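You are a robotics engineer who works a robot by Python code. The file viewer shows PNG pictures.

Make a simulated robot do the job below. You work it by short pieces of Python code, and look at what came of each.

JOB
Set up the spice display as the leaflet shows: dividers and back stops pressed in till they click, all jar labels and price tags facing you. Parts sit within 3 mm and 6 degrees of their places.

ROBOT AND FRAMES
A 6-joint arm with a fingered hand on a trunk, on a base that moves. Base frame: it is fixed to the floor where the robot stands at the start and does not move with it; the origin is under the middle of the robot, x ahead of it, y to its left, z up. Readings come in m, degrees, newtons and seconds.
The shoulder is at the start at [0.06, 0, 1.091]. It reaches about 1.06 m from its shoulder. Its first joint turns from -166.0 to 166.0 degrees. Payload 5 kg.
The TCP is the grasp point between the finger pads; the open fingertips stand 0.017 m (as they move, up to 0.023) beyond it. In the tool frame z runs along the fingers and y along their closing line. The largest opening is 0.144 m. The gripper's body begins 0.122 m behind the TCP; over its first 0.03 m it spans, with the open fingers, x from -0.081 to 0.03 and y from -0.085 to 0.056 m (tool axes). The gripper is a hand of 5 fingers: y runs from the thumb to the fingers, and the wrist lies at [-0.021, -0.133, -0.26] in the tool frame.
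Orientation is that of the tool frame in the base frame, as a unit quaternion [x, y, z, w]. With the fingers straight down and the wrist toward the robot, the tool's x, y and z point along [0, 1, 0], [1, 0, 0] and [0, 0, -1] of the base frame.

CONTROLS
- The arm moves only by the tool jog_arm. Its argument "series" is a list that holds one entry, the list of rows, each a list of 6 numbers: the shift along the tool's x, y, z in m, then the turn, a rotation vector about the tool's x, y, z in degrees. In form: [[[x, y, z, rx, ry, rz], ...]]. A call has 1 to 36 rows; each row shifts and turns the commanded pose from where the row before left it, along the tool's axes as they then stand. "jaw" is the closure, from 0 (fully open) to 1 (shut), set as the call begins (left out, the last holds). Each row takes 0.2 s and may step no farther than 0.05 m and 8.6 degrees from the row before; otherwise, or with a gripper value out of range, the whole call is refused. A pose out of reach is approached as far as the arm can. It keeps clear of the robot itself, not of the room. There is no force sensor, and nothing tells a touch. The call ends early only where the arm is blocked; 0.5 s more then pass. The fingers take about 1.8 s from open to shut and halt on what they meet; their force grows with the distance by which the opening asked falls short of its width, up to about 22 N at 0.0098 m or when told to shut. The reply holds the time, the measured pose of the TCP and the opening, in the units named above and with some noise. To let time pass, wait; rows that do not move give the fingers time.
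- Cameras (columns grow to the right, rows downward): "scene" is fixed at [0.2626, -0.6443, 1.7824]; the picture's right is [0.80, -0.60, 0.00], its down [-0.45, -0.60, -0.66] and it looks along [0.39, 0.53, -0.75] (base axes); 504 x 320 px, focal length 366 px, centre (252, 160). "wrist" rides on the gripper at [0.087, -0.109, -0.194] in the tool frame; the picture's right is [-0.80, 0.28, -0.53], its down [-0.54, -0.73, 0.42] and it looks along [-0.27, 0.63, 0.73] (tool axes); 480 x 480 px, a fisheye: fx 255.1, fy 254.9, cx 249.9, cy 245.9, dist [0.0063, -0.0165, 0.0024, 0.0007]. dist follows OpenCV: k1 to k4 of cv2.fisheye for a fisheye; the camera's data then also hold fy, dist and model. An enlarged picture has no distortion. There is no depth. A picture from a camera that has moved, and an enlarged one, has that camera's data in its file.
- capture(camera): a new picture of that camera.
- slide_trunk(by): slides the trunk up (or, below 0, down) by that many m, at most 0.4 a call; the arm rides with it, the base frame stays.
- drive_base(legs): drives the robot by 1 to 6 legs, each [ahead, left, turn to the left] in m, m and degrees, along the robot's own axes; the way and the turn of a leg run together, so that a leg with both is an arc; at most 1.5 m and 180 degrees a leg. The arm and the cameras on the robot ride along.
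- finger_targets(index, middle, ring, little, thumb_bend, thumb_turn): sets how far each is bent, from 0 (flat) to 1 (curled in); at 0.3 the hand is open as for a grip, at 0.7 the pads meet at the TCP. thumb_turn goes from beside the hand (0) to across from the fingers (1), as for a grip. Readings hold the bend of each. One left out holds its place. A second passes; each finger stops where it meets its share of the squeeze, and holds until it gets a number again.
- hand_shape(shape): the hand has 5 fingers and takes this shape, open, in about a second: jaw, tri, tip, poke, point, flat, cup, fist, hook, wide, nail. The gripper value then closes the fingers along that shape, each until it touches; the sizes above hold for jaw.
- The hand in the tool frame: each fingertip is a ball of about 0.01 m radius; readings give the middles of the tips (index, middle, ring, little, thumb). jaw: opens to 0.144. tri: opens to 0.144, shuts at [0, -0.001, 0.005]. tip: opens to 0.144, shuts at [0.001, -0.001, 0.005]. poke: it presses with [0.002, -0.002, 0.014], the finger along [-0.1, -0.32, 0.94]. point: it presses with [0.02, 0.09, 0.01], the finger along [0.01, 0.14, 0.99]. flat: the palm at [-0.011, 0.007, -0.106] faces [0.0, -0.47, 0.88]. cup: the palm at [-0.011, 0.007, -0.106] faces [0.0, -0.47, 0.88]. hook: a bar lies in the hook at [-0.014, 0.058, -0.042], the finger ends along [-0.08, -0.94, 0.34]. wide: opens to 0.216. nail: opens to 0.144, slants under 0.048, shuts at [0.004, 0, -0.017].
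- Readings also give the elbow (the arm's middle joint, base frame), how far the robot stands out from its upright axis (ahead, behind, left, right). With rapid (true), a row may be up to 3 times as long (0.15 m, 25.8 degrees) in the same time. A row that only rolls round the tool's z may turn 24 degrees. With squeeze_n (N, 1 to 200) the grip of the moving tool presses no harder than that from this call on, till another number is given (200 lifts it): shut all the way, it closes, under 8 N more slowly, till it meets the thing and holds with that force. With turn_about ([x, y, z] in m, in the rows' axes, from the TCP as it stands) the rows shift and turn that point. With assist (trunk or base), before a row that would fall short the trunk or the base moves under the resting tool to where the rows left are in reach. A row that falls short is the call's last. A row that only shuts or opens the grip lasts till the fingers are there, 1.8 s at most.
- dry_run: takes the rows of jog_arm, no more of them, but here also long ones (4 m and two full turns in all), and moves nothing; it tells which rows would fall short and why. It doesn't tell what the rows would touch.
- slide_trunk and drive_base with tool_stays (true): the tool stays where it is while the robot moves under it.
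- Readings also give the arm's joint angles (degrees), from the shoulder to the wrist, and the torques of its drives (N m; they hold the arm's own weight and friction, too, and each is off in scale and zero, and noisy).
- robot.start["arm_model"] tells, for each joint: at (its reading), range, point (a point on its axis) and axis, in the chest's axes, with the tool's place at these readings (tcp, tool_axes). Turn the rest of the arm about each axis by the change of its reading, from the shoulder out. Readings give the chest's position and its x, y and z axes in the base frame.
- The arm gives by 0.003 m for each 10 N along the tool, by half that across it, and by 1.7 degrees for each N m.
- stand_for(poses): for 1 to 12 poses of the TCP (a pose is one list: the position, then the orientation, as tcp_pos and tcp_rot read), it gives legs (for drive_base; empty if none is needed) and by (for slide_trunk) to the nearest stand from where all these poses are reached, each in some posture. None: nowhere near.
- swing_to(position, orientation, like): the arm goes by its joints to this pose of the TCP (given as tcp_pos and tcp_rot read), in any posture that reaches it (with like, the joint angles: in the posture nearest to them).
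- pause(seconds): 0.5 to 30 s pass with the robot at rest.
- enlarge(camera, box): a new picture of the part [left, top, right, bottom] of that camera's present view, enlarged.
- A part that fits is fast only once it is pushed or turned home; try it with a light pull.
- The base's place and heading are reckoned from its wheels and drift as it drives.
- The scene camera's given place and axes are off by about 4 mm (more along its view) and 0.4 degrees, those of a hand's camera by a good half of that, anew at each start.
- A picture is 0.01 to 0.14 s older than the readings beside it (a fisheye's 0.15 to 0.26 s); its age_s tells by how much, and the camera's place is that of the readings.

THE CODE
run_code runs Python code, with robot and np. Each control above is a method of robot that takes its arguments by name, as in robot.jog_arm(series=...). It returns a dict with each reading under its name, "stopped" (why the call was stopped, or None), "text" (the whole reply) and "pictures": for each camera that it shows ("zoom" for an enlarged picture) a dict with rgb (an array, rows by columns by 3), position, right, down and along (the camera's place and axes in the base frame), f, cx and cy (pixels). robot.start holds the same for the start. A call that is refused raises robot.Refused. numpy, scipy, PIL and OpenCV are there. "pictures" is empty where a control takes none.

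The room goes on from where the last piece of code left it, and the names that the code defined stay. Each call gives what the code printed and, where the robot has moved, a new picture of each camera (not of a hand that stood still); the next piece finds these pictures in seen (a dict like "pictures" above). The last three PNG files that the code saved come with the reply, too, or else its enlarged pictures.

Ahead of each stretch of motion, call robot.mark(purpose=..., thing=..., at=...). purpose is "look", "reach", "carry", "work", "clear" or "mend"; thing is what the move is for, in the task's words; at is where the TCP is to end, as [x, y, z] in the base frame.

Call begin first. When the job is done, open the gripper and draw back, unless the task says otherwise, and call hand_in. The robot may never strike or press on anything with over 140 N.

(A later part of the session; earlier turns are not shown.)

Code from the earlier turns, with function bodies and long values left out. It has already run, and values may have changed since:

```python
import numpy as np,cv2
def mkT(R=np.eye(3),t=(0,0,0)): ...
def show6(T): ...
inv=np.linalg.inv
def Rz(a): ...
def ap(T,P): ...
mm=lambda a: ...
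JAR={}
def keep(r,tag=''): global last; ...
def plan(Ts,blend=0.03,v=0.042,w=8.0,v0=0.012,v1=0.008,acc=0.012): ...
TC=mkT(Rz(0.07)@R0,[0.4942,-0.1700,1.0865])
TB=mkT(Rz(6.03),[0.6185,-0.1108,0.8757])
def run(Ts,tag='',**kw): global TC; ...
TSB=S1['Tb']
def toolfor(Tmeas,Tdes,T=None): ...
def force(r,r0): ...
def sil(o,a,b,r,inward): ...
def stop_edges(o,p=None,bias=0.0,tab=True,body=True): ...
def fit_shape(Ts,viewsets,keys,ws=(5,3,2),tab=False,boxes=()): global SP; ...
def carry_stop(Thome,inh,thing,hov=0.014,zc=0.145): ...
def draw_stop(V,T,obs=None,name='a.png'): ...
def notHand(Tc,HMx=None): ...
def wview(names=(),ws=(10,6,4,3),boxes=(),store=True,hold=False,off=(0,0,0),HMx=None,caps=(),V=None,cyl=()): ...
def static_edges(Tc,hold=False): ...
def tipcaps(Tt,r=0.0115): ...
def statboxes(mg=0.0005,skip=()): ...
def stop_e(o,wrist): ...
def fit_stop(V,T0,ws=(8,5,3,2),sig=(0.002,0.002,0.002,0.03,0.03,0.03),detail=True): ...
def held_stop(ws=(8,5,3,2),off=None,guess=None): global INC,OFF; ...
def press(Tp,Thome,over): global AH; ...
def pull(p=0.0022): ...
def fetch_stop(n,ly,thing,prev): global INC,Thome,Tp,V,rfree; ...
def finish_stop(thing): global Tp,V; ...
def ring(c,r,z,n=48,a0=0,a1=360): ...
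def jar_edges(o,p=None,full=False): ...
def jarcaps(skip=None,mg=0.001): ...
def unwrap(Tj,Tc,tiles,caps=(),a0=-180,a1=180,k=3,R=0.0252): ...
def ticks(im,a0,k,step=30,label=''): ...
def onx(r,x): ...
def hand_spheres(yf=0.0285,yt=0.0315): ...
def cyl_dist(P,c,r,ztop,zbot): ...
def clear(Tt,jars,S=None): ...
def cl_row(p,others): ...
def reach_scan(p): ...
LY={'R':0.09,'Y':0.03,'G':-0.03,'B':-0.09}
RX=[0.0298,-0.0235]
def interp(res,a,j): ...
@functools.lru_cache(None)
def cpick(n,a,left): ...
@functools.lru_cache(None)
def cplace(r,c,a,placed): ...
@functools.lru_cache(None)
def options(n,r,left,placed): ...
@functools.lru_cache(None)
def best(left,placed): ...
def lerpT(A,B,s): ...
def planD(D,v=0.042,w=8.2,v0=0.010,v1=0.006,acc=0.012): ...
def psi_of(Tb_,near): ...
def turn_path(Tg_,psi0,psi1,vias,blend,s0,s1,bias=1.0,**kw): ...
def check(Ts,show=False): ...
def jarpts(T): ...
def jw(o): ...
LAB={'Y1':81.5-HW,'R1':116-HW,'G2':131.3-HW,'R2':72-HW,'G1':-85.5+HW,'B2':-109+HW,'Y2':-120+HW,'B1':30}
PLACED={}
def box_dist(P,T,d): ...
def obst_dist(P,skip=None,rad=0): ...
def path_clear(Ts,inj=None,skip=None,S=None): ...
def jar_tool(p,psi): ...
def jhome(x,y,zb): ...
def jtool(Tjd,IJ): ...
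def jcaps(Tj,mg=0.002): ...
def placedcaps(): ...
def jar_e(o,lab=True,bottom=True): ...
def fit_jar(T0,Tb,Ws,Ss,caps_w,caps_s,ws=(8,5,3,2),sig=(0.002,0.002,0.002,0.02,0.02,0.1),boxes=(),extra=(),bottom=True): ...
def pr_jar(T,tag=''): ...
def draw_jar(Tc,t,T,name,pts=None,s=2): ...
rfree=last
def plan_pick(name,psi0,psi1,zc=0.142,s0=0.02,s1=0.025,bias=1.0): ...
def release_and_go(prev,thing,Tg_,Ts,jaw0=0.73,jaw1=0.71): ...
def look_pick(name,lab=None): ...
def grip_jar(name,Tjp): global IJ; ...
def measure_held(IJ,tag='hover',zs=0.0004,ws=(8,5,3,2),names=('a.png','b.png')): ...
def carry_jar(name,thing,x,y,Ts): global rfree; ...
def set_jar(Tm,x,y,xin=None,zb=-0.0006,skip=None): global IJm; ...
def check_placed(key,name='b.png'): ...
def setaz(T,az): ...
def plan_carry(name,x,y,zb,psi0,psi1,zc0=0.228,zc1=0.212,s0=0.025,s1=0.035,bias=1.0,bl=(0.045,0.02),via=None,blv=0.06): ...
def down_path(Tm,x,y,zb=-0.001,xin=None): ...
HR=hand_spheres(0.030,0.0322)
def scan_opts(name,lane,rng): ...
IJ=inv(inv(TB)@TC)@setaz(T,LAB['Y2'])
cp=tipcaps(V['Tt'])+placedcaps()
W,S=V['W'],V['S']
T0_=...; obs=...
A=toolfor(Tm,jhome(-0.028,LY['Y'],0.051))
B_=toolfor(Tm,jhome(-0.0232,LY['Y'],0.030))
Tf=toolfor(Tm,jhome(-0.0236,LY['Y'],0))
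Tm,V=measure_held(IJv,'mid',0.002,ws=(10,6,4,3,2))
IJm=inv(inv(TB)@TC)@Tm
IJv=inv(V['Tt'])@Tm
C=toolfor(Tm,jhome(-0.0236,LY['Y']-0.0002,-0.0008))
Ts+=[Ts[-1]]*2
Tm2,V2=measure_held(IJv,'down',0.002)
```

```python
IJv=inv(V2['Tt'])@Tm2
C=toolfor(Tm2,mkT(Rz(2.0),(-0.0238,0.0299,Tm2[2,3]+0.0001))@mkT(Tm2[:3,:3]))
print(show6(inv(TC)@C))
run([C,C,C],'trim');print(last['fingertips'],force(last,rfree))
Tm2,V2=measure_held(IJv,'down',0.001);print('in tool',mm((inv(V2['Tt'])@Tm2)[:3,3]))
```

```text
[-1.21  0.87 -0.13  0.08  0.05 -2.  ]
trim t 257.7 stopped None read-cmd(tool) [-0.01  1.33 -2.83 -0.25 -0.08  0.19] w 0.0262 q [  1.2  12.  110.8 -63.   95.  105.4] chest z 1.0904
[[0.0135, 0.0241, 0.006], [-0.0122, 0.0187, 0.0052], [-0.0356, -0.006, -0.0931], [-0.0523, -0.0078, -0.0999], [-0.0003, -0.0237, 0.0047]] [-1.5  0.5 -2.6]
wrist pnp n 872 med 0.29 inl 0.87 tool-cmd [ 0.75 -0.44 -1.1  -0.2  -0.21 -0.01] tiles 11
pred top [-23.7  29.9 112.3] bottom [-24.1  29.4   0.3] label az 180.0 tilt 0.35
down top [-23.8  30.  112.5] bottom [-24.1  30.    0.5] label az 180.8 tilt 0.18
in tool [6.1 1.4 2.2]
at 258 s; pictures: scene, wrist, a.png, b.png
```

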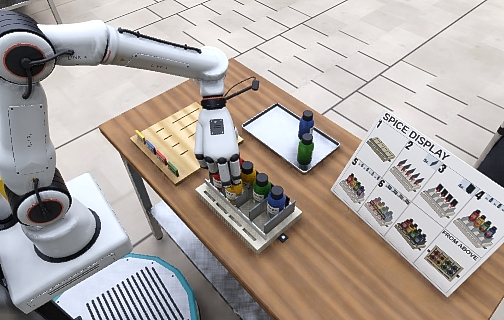

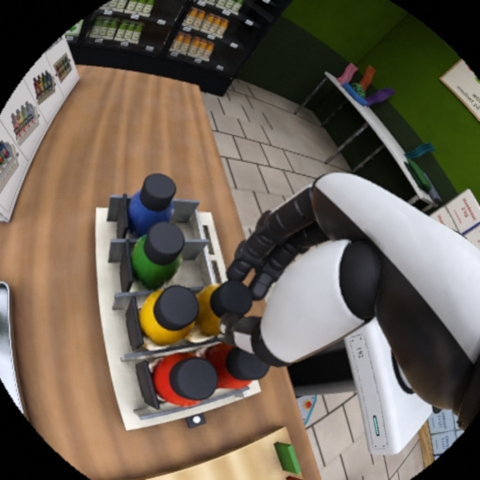

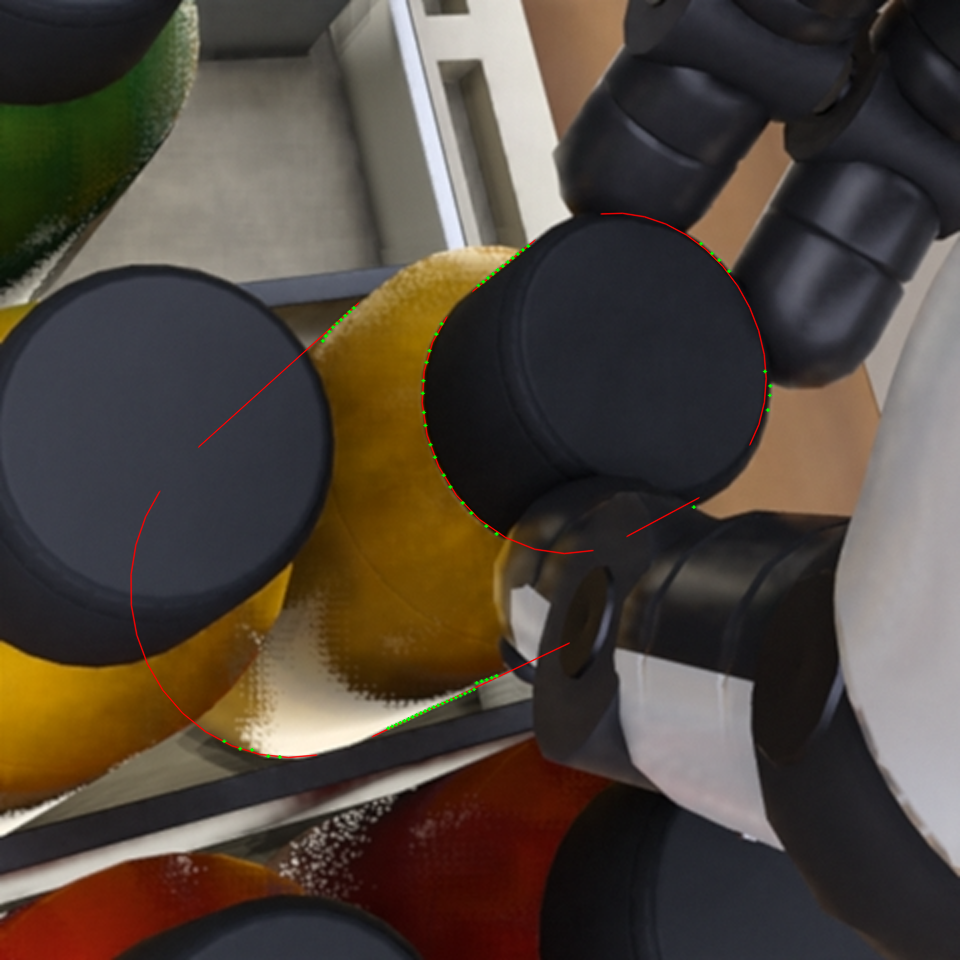

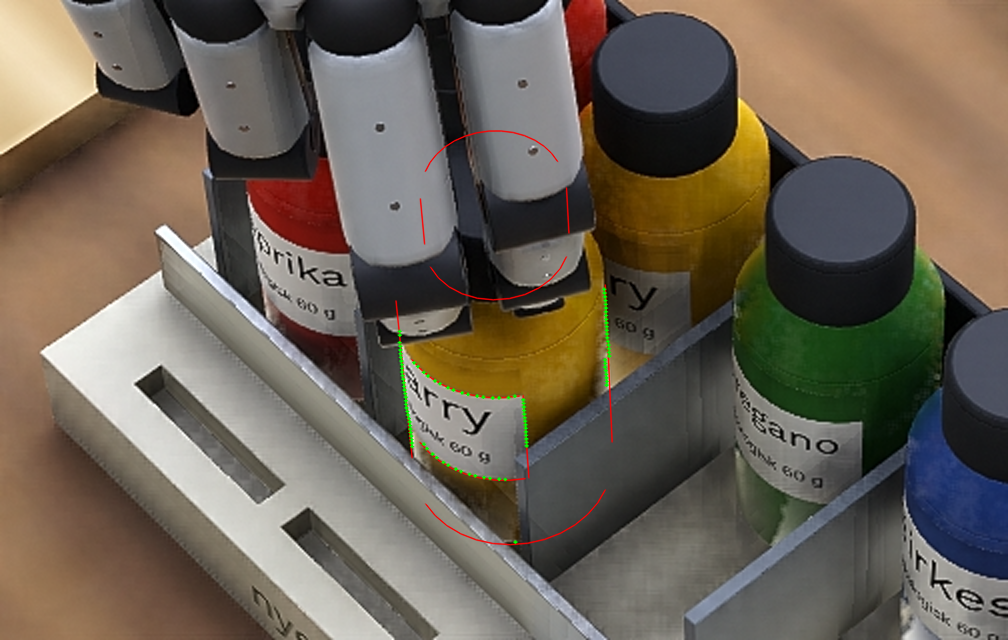

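```python
PLACED['Yf']=np.array([-0.0239,0.030,0.112])
GZ=0.0055;INJ=mkT(t=(0.0003,0.0012,-GZ))
scan_opts('G1','G',range(10,41,5))
def plan_pick(name,psi0,psi1,zc=0.142,s0=0.02,s1=0.025,bias=1.0,shift=(0,0,0)):
    Tg_=jar_tool(JAR[name],psi1);p0=(inv(TB)@TC@mkT(t=shift))[:3,3];p1=(inv(TB)@Tg_)[:3,3]
    pre=[p0+[0,0,0.004]] if any(shift) else []
    Ts=turn_path(Tg_,psi0,psi1,pre+[np.r_[p0[:2],zc+0.012],np.r_[p1[:2],zc]],[0.001]*len(pre)+[(0.02,0.04),(0.04,0.028)],s0,s1,bias=bias)
    return Tg_,Ts+[Ts[-1]]*2
Tg_,Ts=plan_pick('G1',-128,23,s0=0.022,s1=0.03,shift=(0.0015,0.002,0))
assert check(Ts,True);path_clear(Ts,None,'G1',hand_spheres(0.029,0.031))
```

```text
G1 10 -145 (35, 'B2') (3, 'pGb') [ 11.  22.  98. -61. 103. 104.] 0.0
G1 15 -140 (34, 'B2') (6, 'pGb') [ 10.  20. 100. -61. 100. 103.] 0.0
G1 20 -135 (33, 'B2') (9, 'pGb') [ 10.  19. 103. -62.  97. 101.] 0.0
G1 25 -130 (32, 'B2') (10, 'pYf') [ 10.  17. 105. -62.  93. 100.] 0.0
G1 30 -125 (32, 'B2') (6, 'pYf') [  9.  15. 107. -62.  90.  98.] 0.0
G1 35 -120 (33, 'B2') (3, 'pYf') [  9.  14. 109. -63.  86.  97.] 0.0
G1 40 -115 (34, 'B2') (0, 'pYf') [  9.  12. 112. -63.  82.  95.] 0.0
rows 26 end [ 20.  42.  70.  23.  56. -85.] max step [ 2.  4.  6. 13.  7. 19.] min|j5| 31.0 elbow 69.0 112.0 err 0.0
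every row is in reach
[([-29.0, 32.0, 124.0], -127), ([-28.0, 32.0, 140.0], -124), ([-20.0, 32.0, 148.0], -119), ([-6.0, 30.0, 152.0], -112), ([12.0, 29.0, 152.0], -104), ([29.0, 27.0, 152.0], -95), ([46.0, 25.0, 151.0], -87), ([64.0, 24.0, 150.0], -79), ([81.0, 22.0, 150.0], -71), ([98.0, 20.0, 149.0], -63), ([115.0, 19.0, 148.0], -55), ([133.0, 17.0, 147.0], -47), ([150.0, 16.0, 147.0], -39), ([167.0, 14.0, 146.0], -30), ([184.0, 12.0, 145.0], -22), ([202.0, 11.0, 144.0], -14), ([219.0, 9.0, 144.0], -6), ([236.0, 8.0, 142.0], 2), ([250.0, 6.0, 136.0], 9), ([259.0, 5.0, 127.0], 15), ([261.0, 5.0, 117.0], 20), ([262.0, 5.0, 101.0], 23), ([262.0, 5.0, 88.0], 23), ([262.0, 5.0, 81.0], 23), ([262.0, 5.0, 81.0], 23), ([262.0, 5.0, 81.0], 23)]
 hand 2pYf 7pYf 18pYf 23pYf 25pYf 25pYb 24pGb 25pGb 29pYb 34pYb 42pYb 53pYb 64pYb 77pYb 89pYb 103pYb 92B2 80B2 68B2 56B2 47B2 39B2 35B2 34B2 34B2 34B2
at 258 s; pictures: scene, wrist
```

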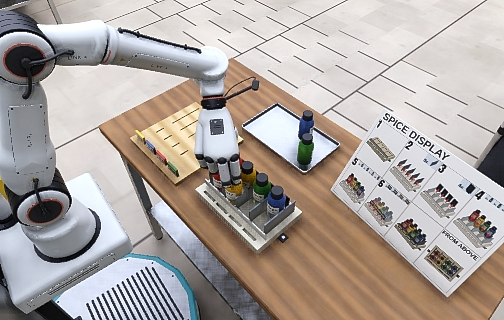

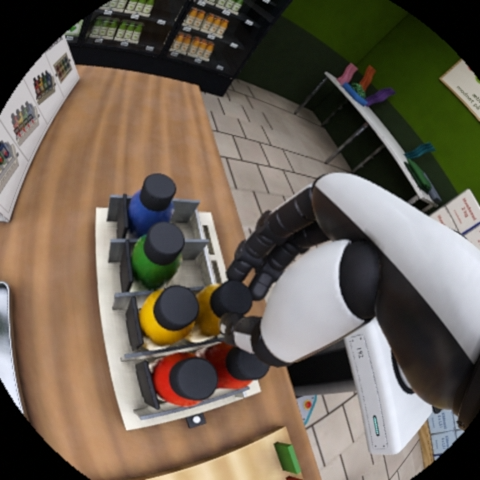

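```python
release_and_go('yellow jar','green jar',Tg_,Ts,0.73,None)
Tjp=look_pick('G1');check_placed('Yf');check_placed('Rf','c.png')
```

```text
open t 259.2 stopped None read-cmd(tool) [ 1.22 -0.01 -0.01 -0.25 -0.08  0.19] w 0.0395 q [  1.1  12.  110.8 -63.   95.  105.5] chest z 1.0904
  released: width 0.0395 [[0.0127, 0.0305, 0.0059], [-0.0123, 0.029, 0.0061], [-0.0367, -0.0093, -0.0807], [-0.0523, -0.0123, -0.0889], [0.0005, -0.0313, 0.0041]]
reach t 264.5 stopped None read-cmd(tool) [-2.06 -0.65 -0.2   0.05  0.06  0.04] w 0.0395 q [ 20.4  41.6  70.7  22.7  56.4 -84.9] chest z 1.0922
G1 top [262.6   6.5  86.5] bottom [262.8   6.  -25.5] label az 334.5 tilt 0.26
  in tool [ 0.9  1.6 -5.5]
placed Yf top [-23.7  29.9 112. ] bottom [-23.6  30.2  -0. ] label az 181.1 tilt 0.12
placed Rf top [-23.6  88.6 112. ] bottom [-23.6  88.9  -0. ] label az 180.1 tilt 0.12
at 265 s; pictures: scene, wrist, a.png, b.png, c.png
```

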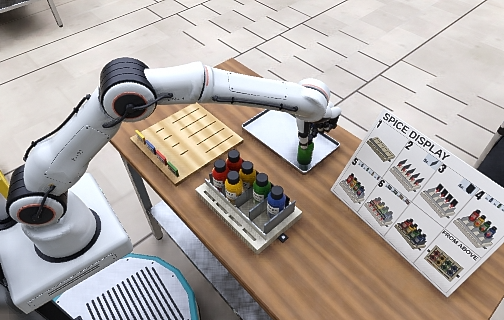

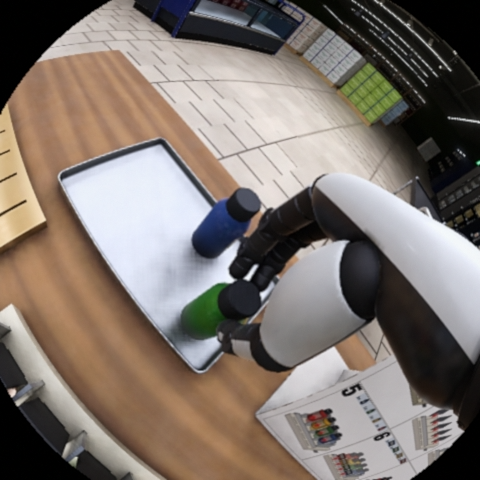

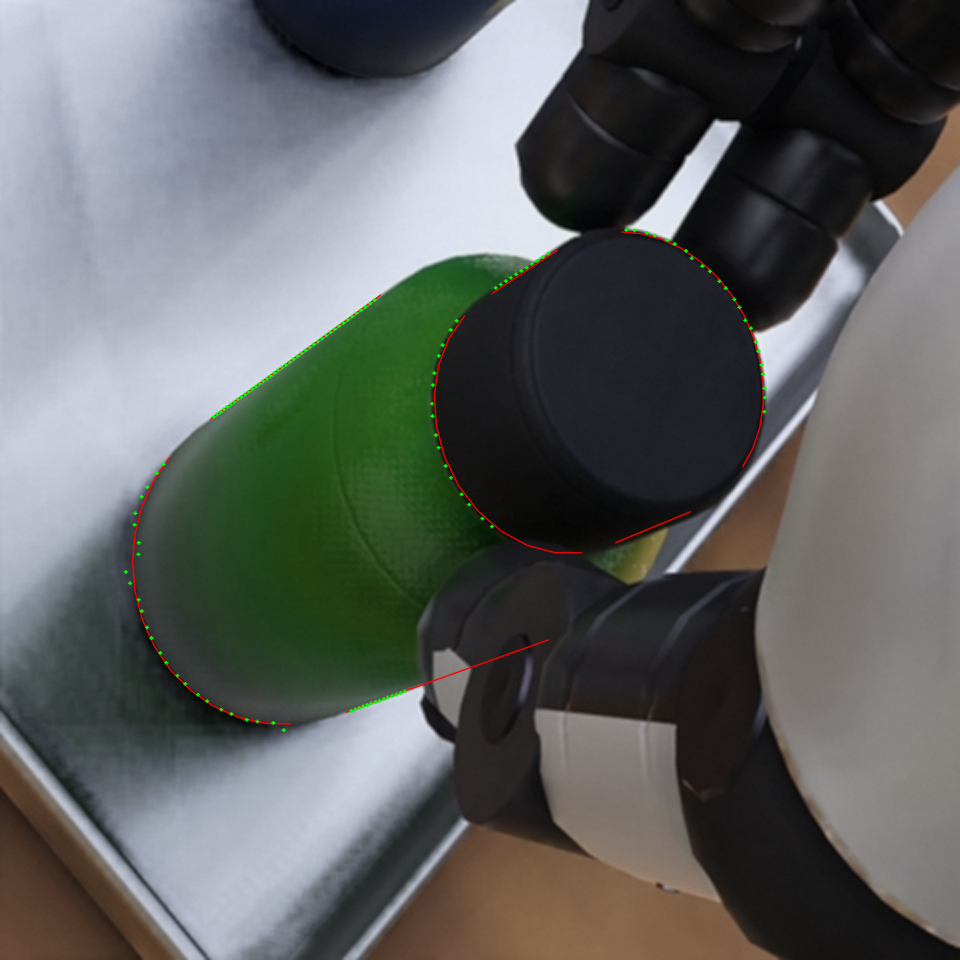

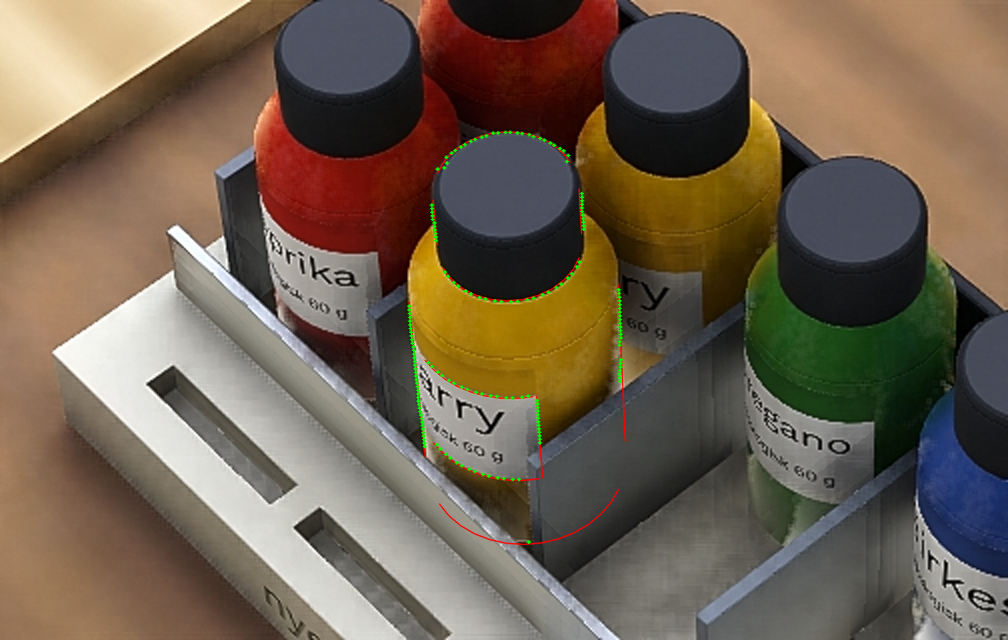

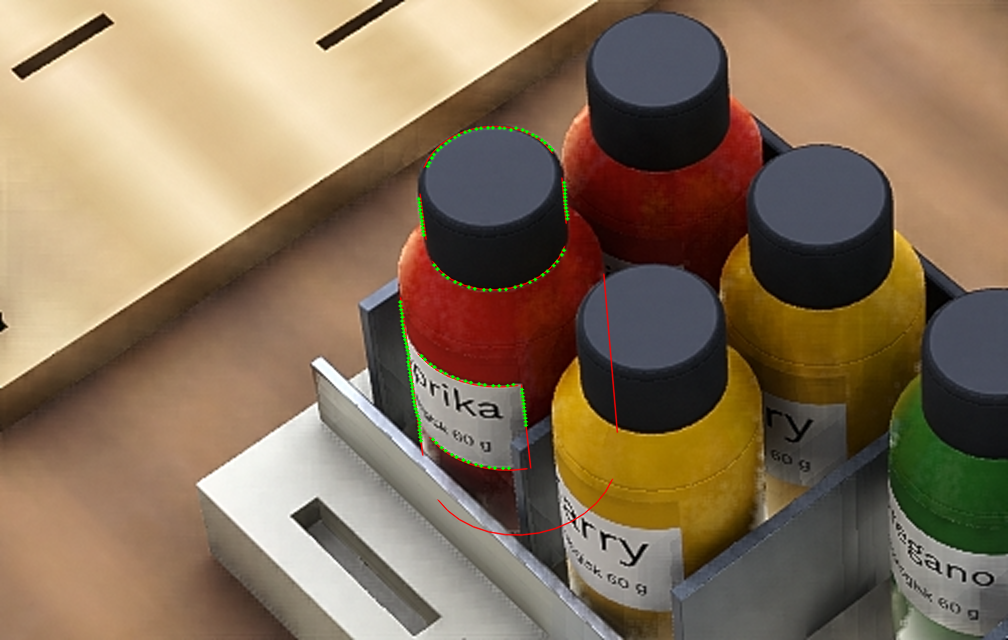

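```python
PLACED['Yf']=np.array([-0.0237,0.030,0.112])
T=grip_jar('G1',setaz(Tjp,LAB['G1']));IJ=inv(inv(TB)@TC)@setaz(T,LAB['G1'])
Ts,ok=plan_carry('G1',-0.032,LY['G']-0.0005,0.064,23,-132,bias=1.0,zc0=0.175,via=(0.14,-0.012,0.247),zc1=0.25,blv=0.05,bl=(0.025,0.03),s1=0.07)
```

```text
close t 266.0 stopped None read-cmd(tool) [-2.26 -1.33 -0.    0.05  0.06  0.2 ] w 0.0253 q [ 20.4  41.5  70.8  22.7  56.4 -84.9] chest z 1.0921
   [[0.0132, 0.0225, 0.0064], [-0.013, 0.0204, 0.0048], [-0.0345, -0.0089, -0.0861], [-0.0513, -0.0104, -0.0952], [0.0001, -0.0265, 0.0036]]
gripped top [261.4   6.6  86.5] bottom [262.4   5.8 -25.5] label az 334.4 tilt 0.67
  in tool [ 1.5  0.4 -5.5]
rows 28 end [ 10.  12. 102. -65. 102.  93.] max step [ 1.  4.  4.  9.  6. 15.] min|j5| 43.0 elbow 70.0 102.0 err 0.0
every row is in reach
[([262.0, 5.0, 92.0], 23), ([262.0, 5.0, 110.0], 21), ([262.0, 5.0, 124.0], 16), ([262.0, 5.0, 141.0], 9), ([260.0, 5.0, 160.0], 1), ([252.0, 4.0, 177.0], -7), ([237.0, 2.0, 190.0], -15), ([220.0, -1.0, 200.0], -23), ([204.0, -3.0, 209.0], -31), ([187.0, -5.0, 219.0], -39), ([170.0, -8.0, 229.0], -47), ([152.0, -10.0, 236.0], -55), ([134.0, -12.0, 242.0], -63), ([115.0, -14.0, 246.0], -71), ([95.0, -16.0, 248.0], -79), ([76.0, -18.0, 248.0], -87), ([57.0, -20.0, 248.0], -95), ([37.0, -22.0, 249.0], -103), ([18.0, -24.0, 249.0], -111), ([-1.0, -26.0, 250.0], -119), ([-18.0, -28.0, 248.0], -126), ([-31.0, -29.0, 233.0], -132), ([-33.0, -29.0, 209.0], -132), ([-33.0, -29.0, 190.0], -132), ([-33.0, -29.0, 178.0], -132), ([-33.0, -29.0, 170.0], -132), ([-33.0, -29.0, 170.0], -132), ([-33.0, -29.0, 170.0], -132)]
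 jar  61B2 61B2 61B2 61B2 62B2 64B2 76B2 92B2 110B2 107D3 100D3 85pGb 68pGb 53pGb 39pGb 30pGb 30pGb 30pGb 30pGb 31pGb 30pGb 24pGb 19pYf 11pYf 11pYf 11pYf 11pYf 11pYf
 hand 34B2 38B2 46B2 57B2 72B2 91B2 110B2 128B2 147B2 144pYb 141pYb 137pYb 134pYb 131pYb 127pGb 122pGb 120pGb 120pGb 121pGb 122pYb 123pGb 107pYf 83pYf 66pYf 53pYf 47pYf 47pYf 47pYf
at 266 s; pictures: scene, wrist, a.png
```

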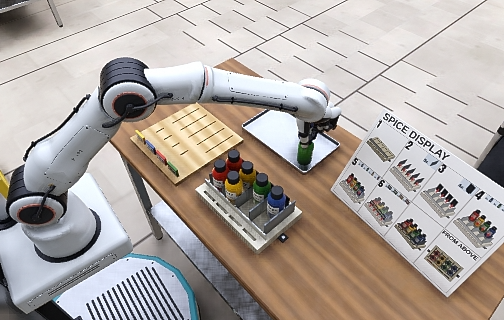

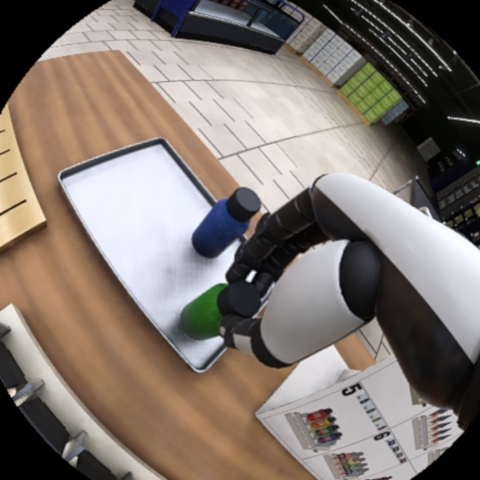

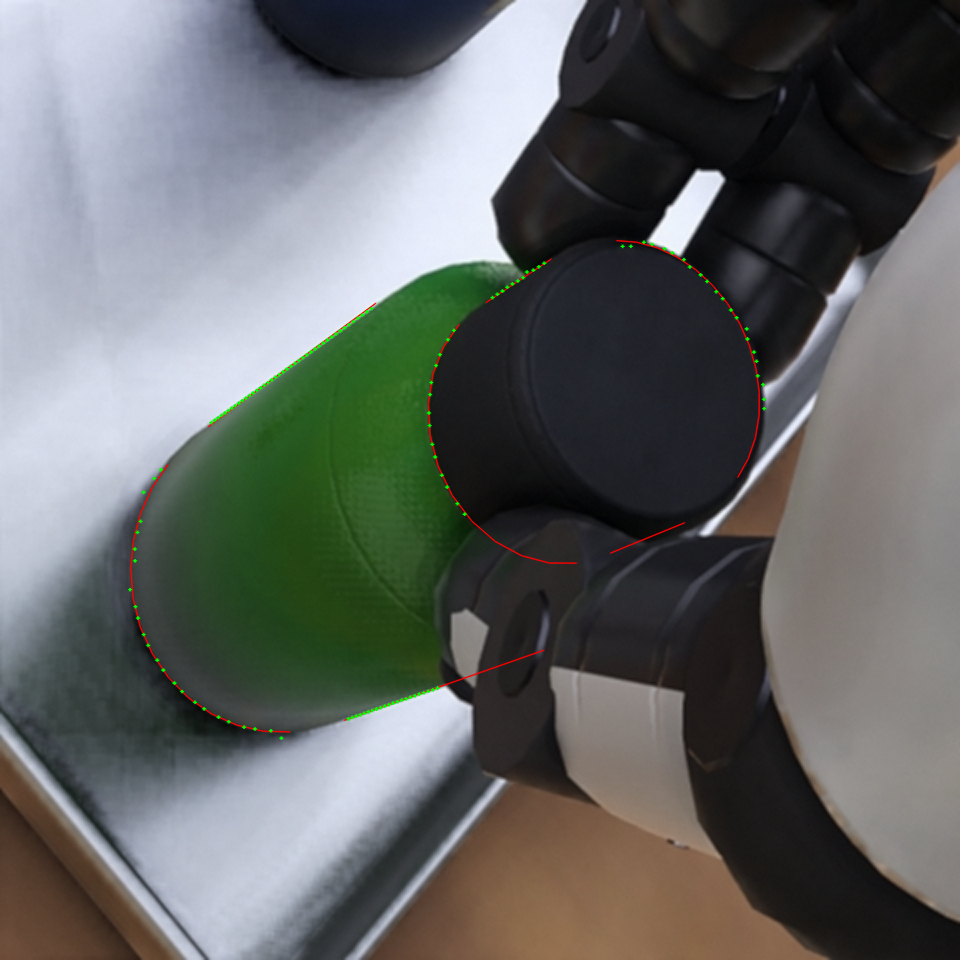

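```python
assert ok
Tm,V=carry_jar('G1','green jar',RX[1],LY['G'],Ts);print('in tool',mm((inv(V['Tt'])@Tm)[:3,3]))
```

```text
carry t 271.8 stopped None read-cmd(tool) [-1.19  2.61  0.24 -0.35 -0.18  0.06] w 0.0247 q [ 10.2  11.6 102.  -65.1 102.6  92.4] chest z 1.0909
   [[0.0122, 0.0216, 0.006], [-0.0135, 0.0201, 0.0046], [-0.0364, -0.0063, -0.0932], [-0.0531, -0.0074, -0.1002], [-0.0004, -0.0249, 0.0041]]
wrist pnp n 605 med 0.31 inl 0.88 tool-cmd [ 0.03  0.53 -0.1  -0.42 -0.25 -0.04] tiles 8
pred top [-32.3 -30.9 176.1] bottom [-33.2 -31.2  64.1] label az 180.0 tilt 0.49
hover top [-31.6 -30.9 177.2] bottom [-32.4 -29.7  65.2] label az 180.4 tilt 0.76
in tool [ 2.   0.  -6.6]
at 272 s; pictures: scene, wrist, a.png, b.png
```

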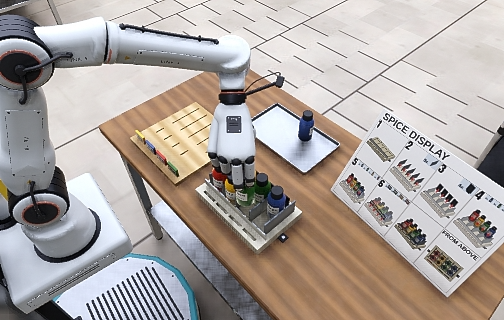

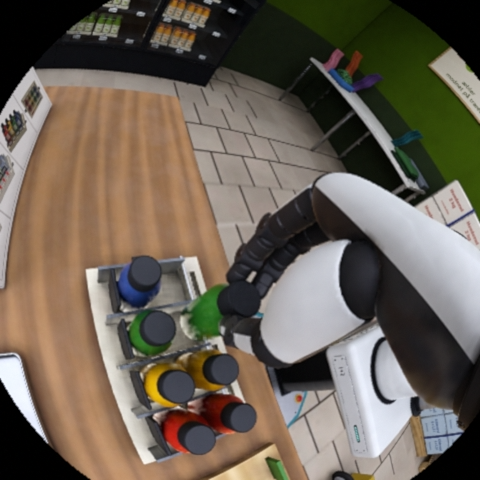

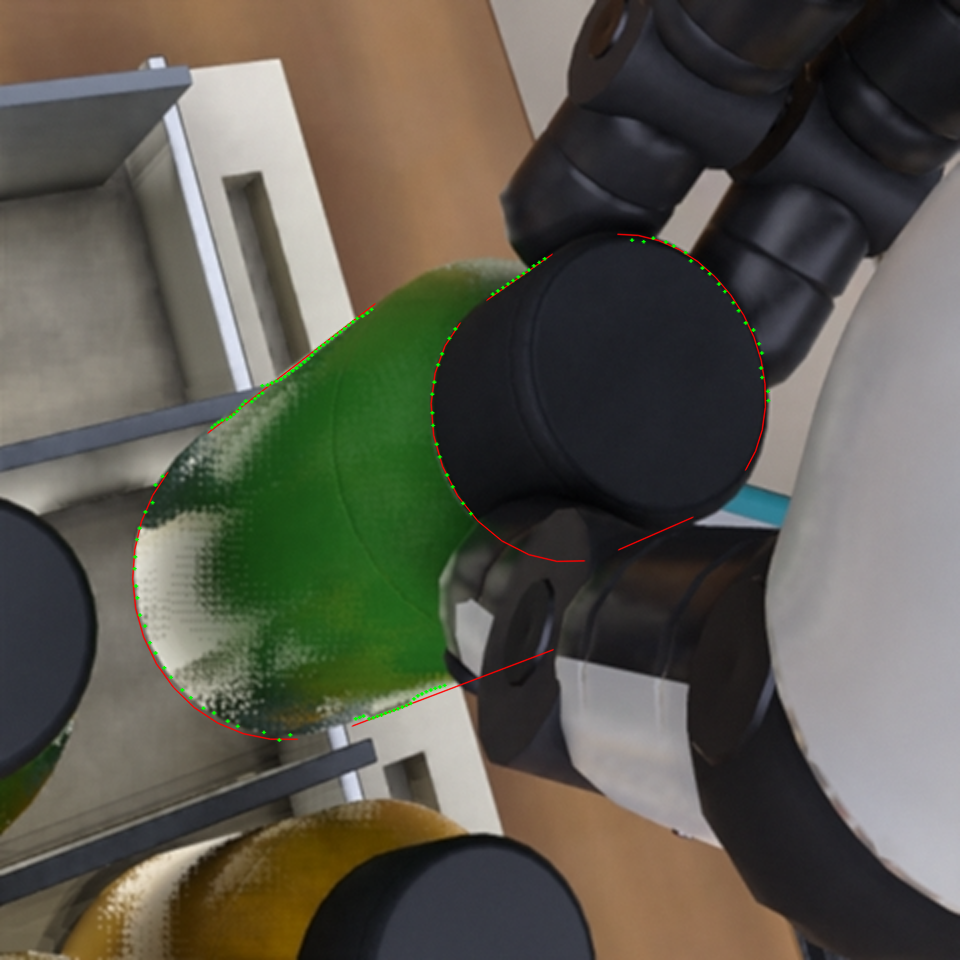

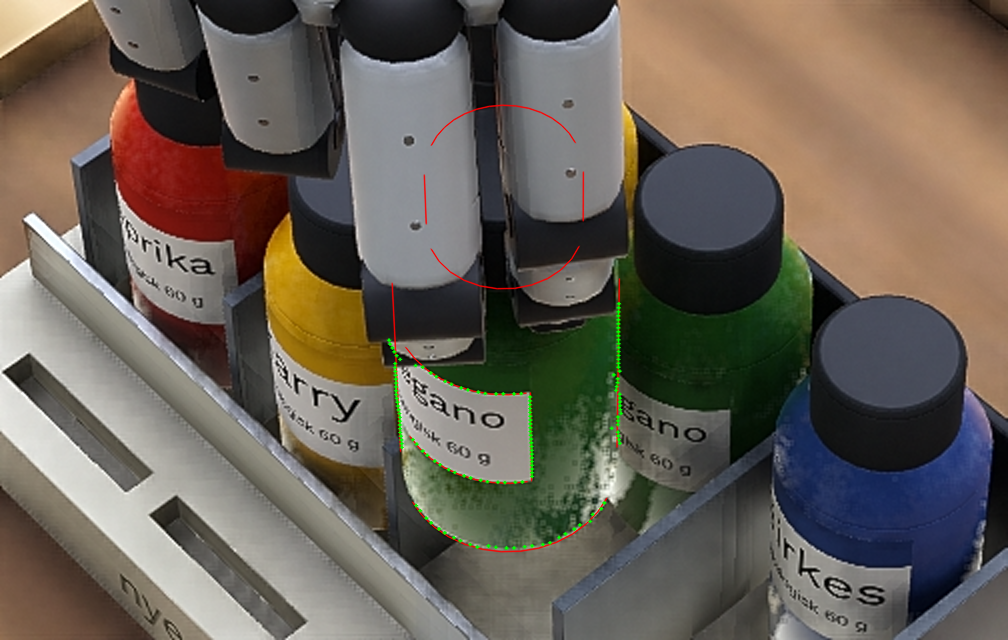

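```python
Tm2,V2=set_jar(Tm,-0.0239,LY['G']-0.0003,-0.029,zb=-0.0008)
```

```text
jar  8D4 3D4 3D4 3D4 3D4 3D4 3D4 3D4 3D4 3D4
 hand 42pYf 34pYf 25pYf 17pYf 13pYf 11pYf 10pYf 10pYf 10pYf 10pYf
rows 10 end [ 10.  17. 105. -62.  93. 103.] max step [0. 1. 1. 1. 2. 2.] min|j5| 93.0 elbow 102.0 105.0 err 0.0
every row is in reach
down t 274.1 stopped None read-cmd(tool) [ 0.45  1.94 -2.73 -0.28  0.11  0.04] w 0.0247 q [  9.7  16.5 105.5 -61.9  93.1 102.5] chest z 1.0909
force [-2.8  0.6 -4.8]
wrist pnp n 527 med 0.27 inl 0.85 tool-cmd [ 0.88 -0.08 -1.02 -0.27  0.1  -0.07] tiles 9
pred top [-22.9 -30.4 112.2] bottom [-22.2 -30.6   0.2] label az 180.0 tilt 0.38
down top [-22.8 -30.5 112.3] bottom [-23.3 -30.4   0.3] label az 179.7 tilt 0.25
at 274 s; pictures: scene, wrist, a.png, b.png
```

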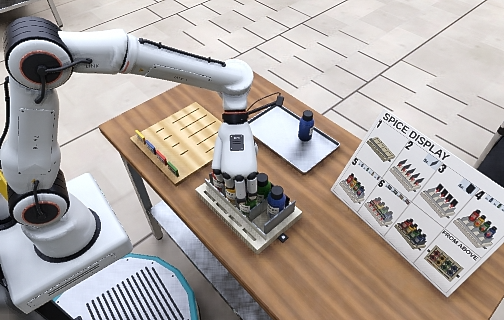

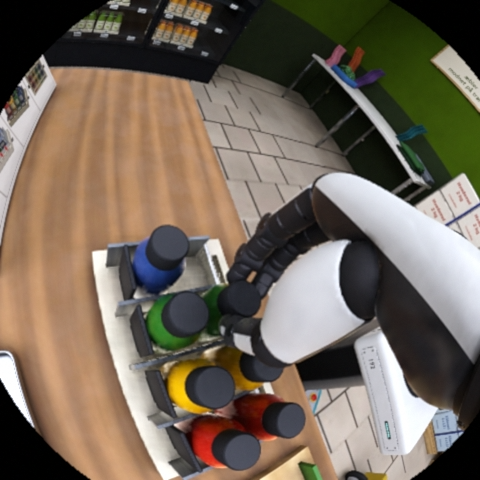

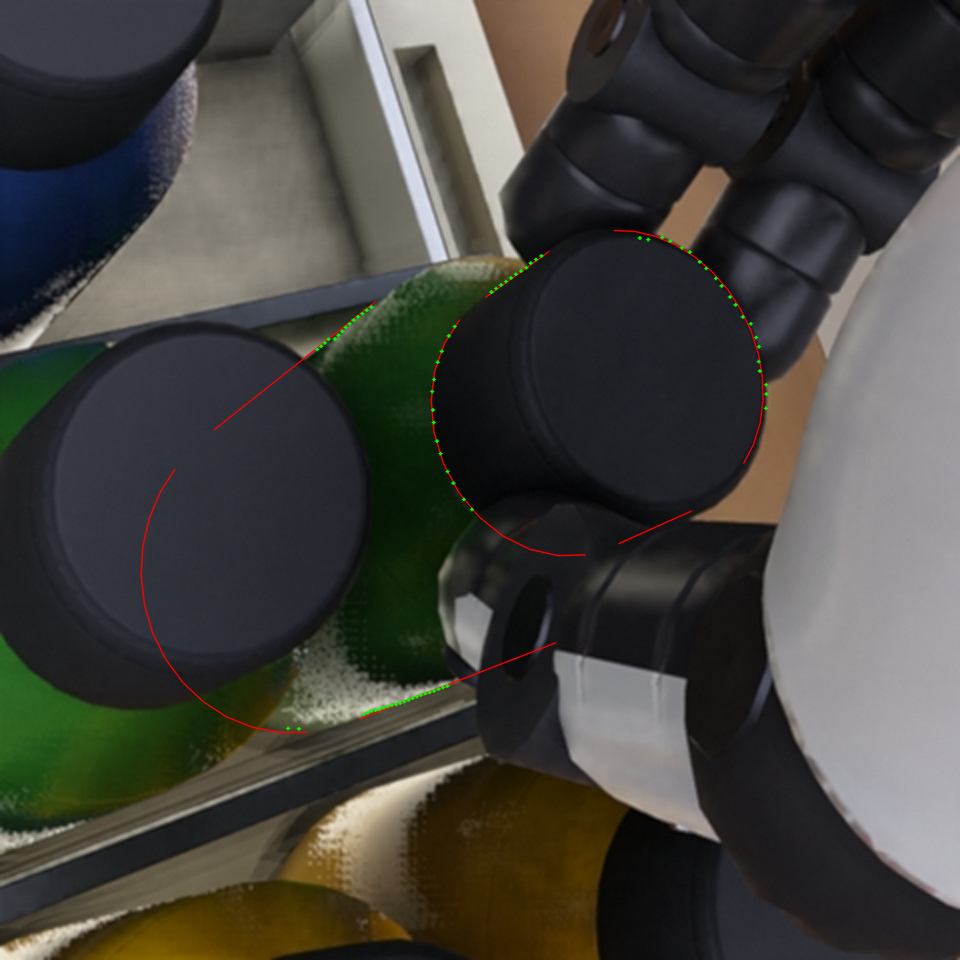

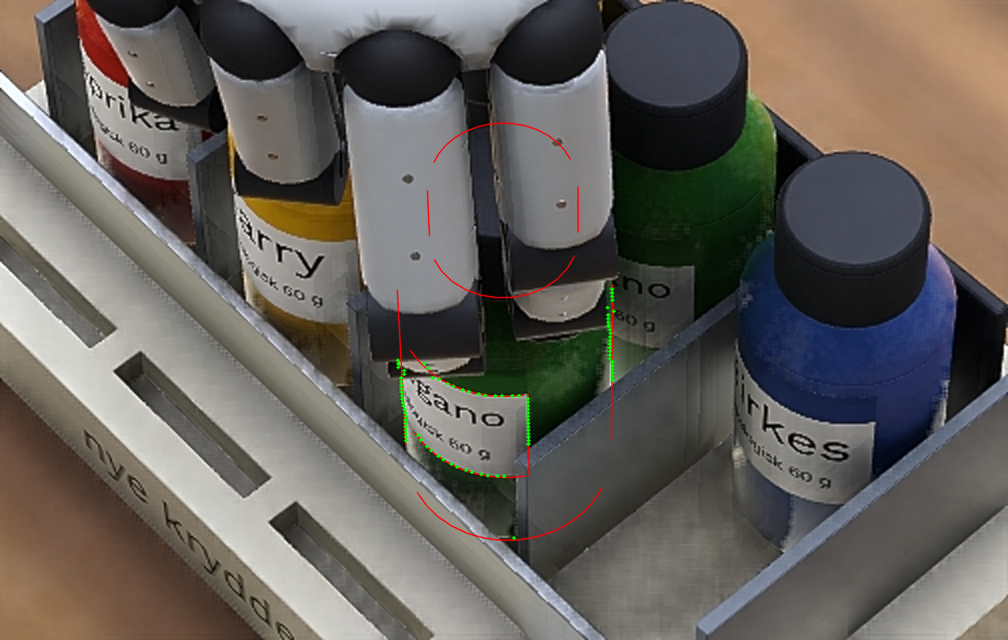

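```python
PLACED['Gf']=np.array([-0.0232,-0.0304,0.112])
Tg_,Ts=plan_pick('B2',-132,-1,s0=0.024,s1=0.04,shift=(0.0005,0.0,0))
assert check(Ts,True);path_clear(Ts,None,'B2',hand_spheres(0.029,0.031))
release_and_go('green jar','blue jar',Tg_,Ts,0.725,None)
Tjp=look_pick('B2');check_placed('Gf')
```

```text
rows 24 end [  8.  45.  65.   4.  40. -32.] max step [ 1.  4.  6.  9.  6. 15.] min|j5| 40.0 elbow 63.0 106.0 err 0.0
every row is in reach
[([-25.0, -29.0, 116.0], -132), ([-25.0, -29.0, 135.0], -130), ([-16.0, -26.0, 148.0], -125), ([5.0, -20.0, 153.0], -118), ([29.0, -13.0, 152.0], -109), ([54.0, -6.0, 152.0], -101), ([78.0, 1.0, 151.0], -93), ([102.0, 8.0, 150.0], -85), ([127.0, 15.0, 149.0], -77), ([151.0, 22.0, 148.0], -69), ([175.0, 29.0, 148.0], -61), ([200.0, 36.0, 147.0], -52), ([224.0, 43.0, 146.0], -44), ([248.0, 50.0, 145.0], -36), ([273.0, 58.0, 144.0], -28), ([297.0, 64.0, 144.0], -20), ([318.0, 71.0, 142.0], -13), ([335.0, 76.0, 135.0], -7), ([344.0, 78.0, 120.0], -2), ([345.0, 78.0, 101.0], -1), ([345.0, 78.0, 88.0], -1), ([345.0, 78.0, 81.0], -1), ([345.0, 78.0, 81.0], -1), ([345.0, 78.0, 81.0], -1)]
 hand 2pGf 4pGf 14pGf 22pGf 24pGb 23pGb 23pGb 32pGb 54pGb 75pYb 95pYb 115pYb 132pRb 149D2 168D2 187D2 206D2 221D2 229D2 225D2 222D2 220D2 220D2 220D2
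open t 275.6 stopped None read-cmd(tool) [-0.37  2.25 -0.45 -0.2  -0.04  0.04] w 0.0405 q [  9.7  16.5 105.7 -61.8  93.  102.7] chest z 1.0909
  released: width 0.0405 [[0.0113, 0.0301, 0.0048], [-0.0119, 0.0308, 0.0054], [-0.0348, -0.0097, -0.0808], [-0.0524, -0.0103, -0.0901], [-0.0005, -0.0309, 0.0032]]
reach t 280.7 stopped None read-cmd(tool) [-1.97 -0.64 -1.49  0.13  0.14 -0.08] w 0.0405 q [  8.3  44.5  65.6   3.8  40.1 -32.7] chest z 1.09
B2 top [347.1  79.4  86.5] bottom [347.   79.2 -25.5] label az 309.4 tilt 0.12
  in tool [ 1.   2.2 -5.5]
placed Gf top [-23.2 -30.6 112. ] bottom [-23.1 -30.4  -0. ] label az 179.8 tilt 0.12
at 281 s; pictures: scene, wrist, a.png, b.png
```

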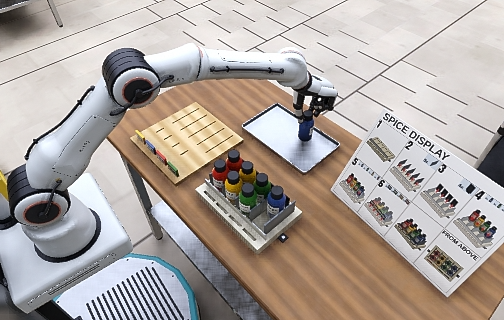

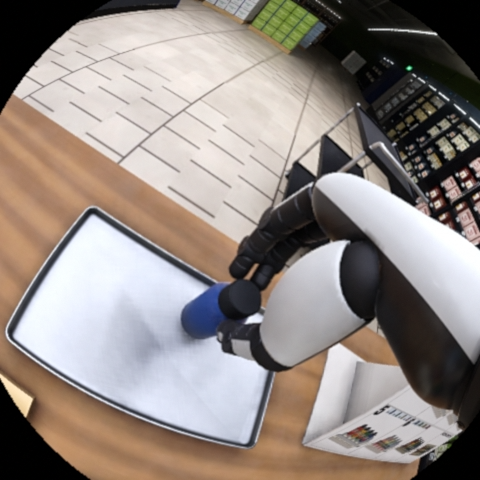

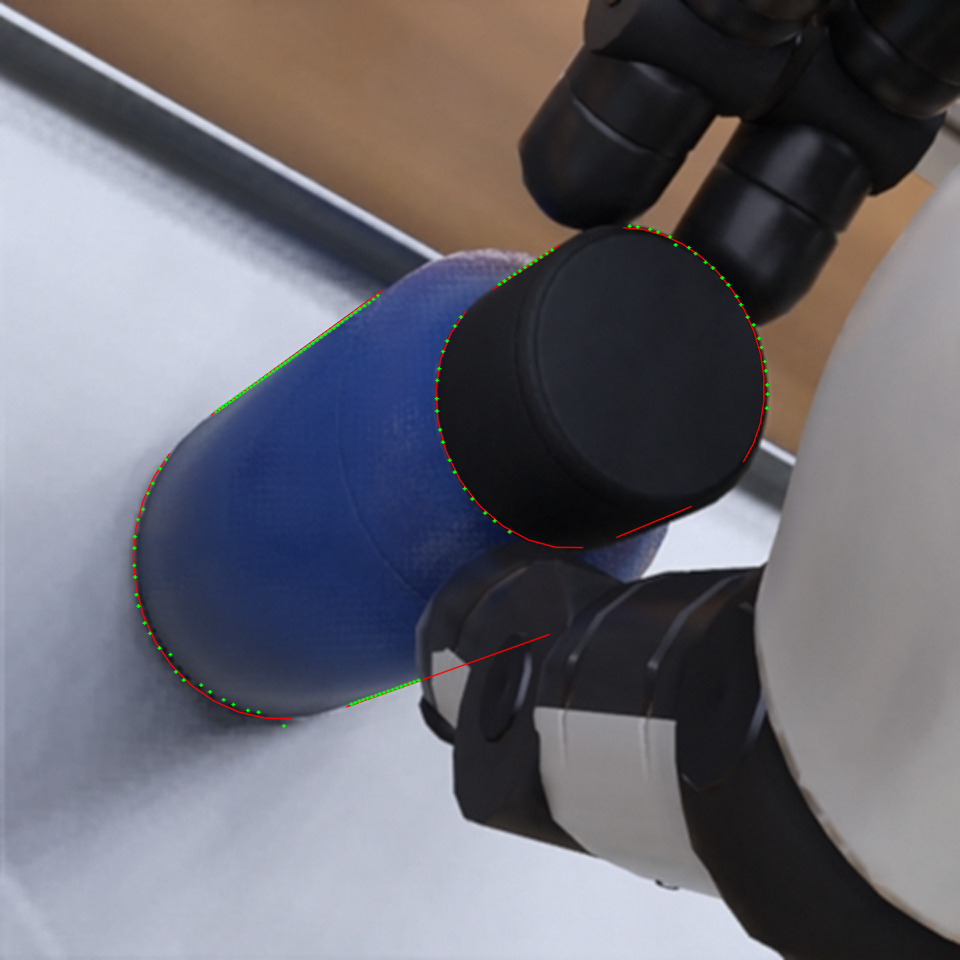

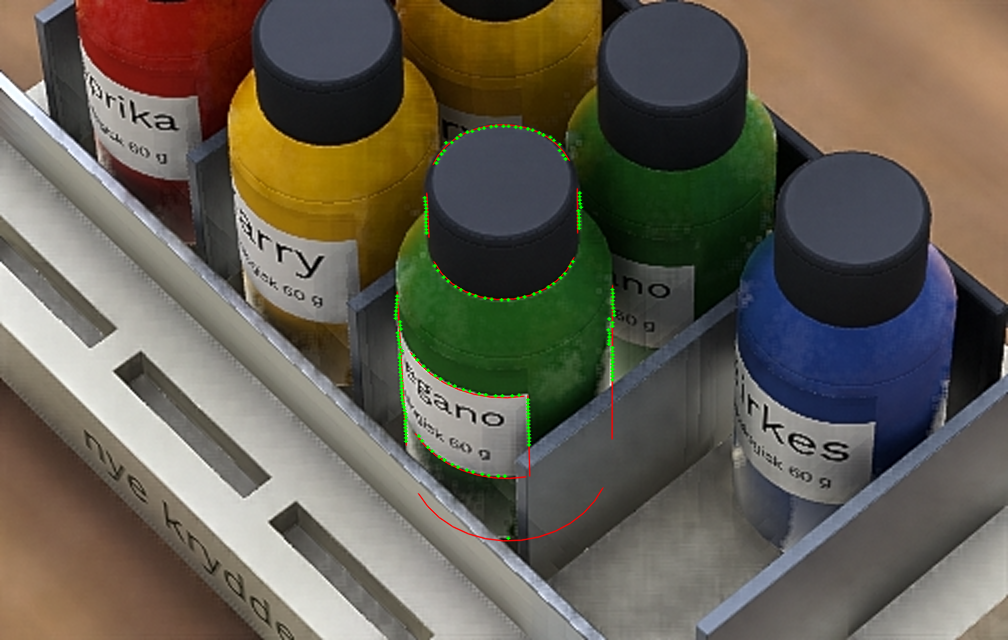

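```python
T=grip_jar('B2',setaz(Tjp,LAB['B2']));IJ=inv(inv(TB)@TC)@setaz(T,LAB['B2'])
Ts,ok=plan_carry('B2',-0.032,LY['B']-0.0005,0.064,-1,-132,bias=1.0,zc0=0.165,via=(0.14,-0.02,0.247),zc1=0.25,blv=0.05,bl=(0.025,0.03),s1=0.07)
```

```text
close t 282.2 stopped None read-cmd(tool) [-2.07 -0.65 -1.49  0.22  0.06  0.08] w 0.0294 q [  8.4  44.5  65.7   3.9  40.  -32.7] chest z 1.09
   [[0.0117, 0.024, 0.0051], [-0.013, 0.0231, 0.0049], [-0.0349, -0.0102, -0.0859], [-0.0509, -0.0092, -0.0957], [0.0, -0.0239, 0.0038]]
gripped top [347.6  79.5  86.5] bottom [346.6  79.1 -25.5] label az 311.2 tilt 0.56
  in tool [ 1.1  2.7 -5.5]
rows 25 end [ 16.  16.  97. -66. 101.  89.] max step [ 2.  4.  5.  8.  6. 12.] min|j5| 40.0 elbow 63.0 97.0 err 0.0
every row is in reach
[([345.0, 78.0, 92.0], -1), ([345.0, 78.0, 111.0], -3), ([345.0, 78.0, 132.0], -8), ([341.0, 77.0, 156.0], -15), ([321.0, 67.0, 174.0], -23), ([297.0, 55.0, 184.0], -31), ([272.0, 43.0, 194.0], -39), ([247.0, 31.0, 204.0], -47), ([222.0, 20.0, 214.0], -55), ([197.0, 8.0, 224.0], -63), ([172.0, -4.0, 234.0], -71), ([147.0, -16.0, 241.0], -80), ([120.0, -28.0, 246.0], -88), ([93.0, -38.0, 248.0], -96), ([66.0, -49.0, 248.0], -104), ([39.0, -60.0, 249.0], -112), ([12.0, -71.0, 249.0], -120), ([-12.0, -80.0, 249.0], -127), ([-29.0, -87.0, 234.0], -132), ([-31.0, -88.0, 209.0], -132), ([-31.0, -88.0, 191.0], -132), ([-31.0, -88.0, 178.0], -132), ([-31.0, -88.0, 170.0], -132), ([-31.0, -88.0, 170.0], -132), ([-31.0, -88.0, 170.0], -132)]
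 jar  247D2 247D2 247D2 244D2 224D2 200D2 178D2 158D2 137D3 119D3 105pGb 80pGb 56pGb 37pGb 30pGb 30pBb 30pBb 31pBb 24pBb 19pGf 11pGf 11pGf 11pGf 11pGf 11pGf
 hand 220D2 224D2 230D2 239D2 236pRb 219pRb 204pRb 189pYb 174pYb 162pYb 153pYb 145pGb 134pGb 125pBb 121pBb 121pBb 121pGb 121pGb 107pGf 83pGf 65pGf 53pGf 46pGf 46pGf 46pGf
at 282 s; pictures: scene, wrist, a.png
```

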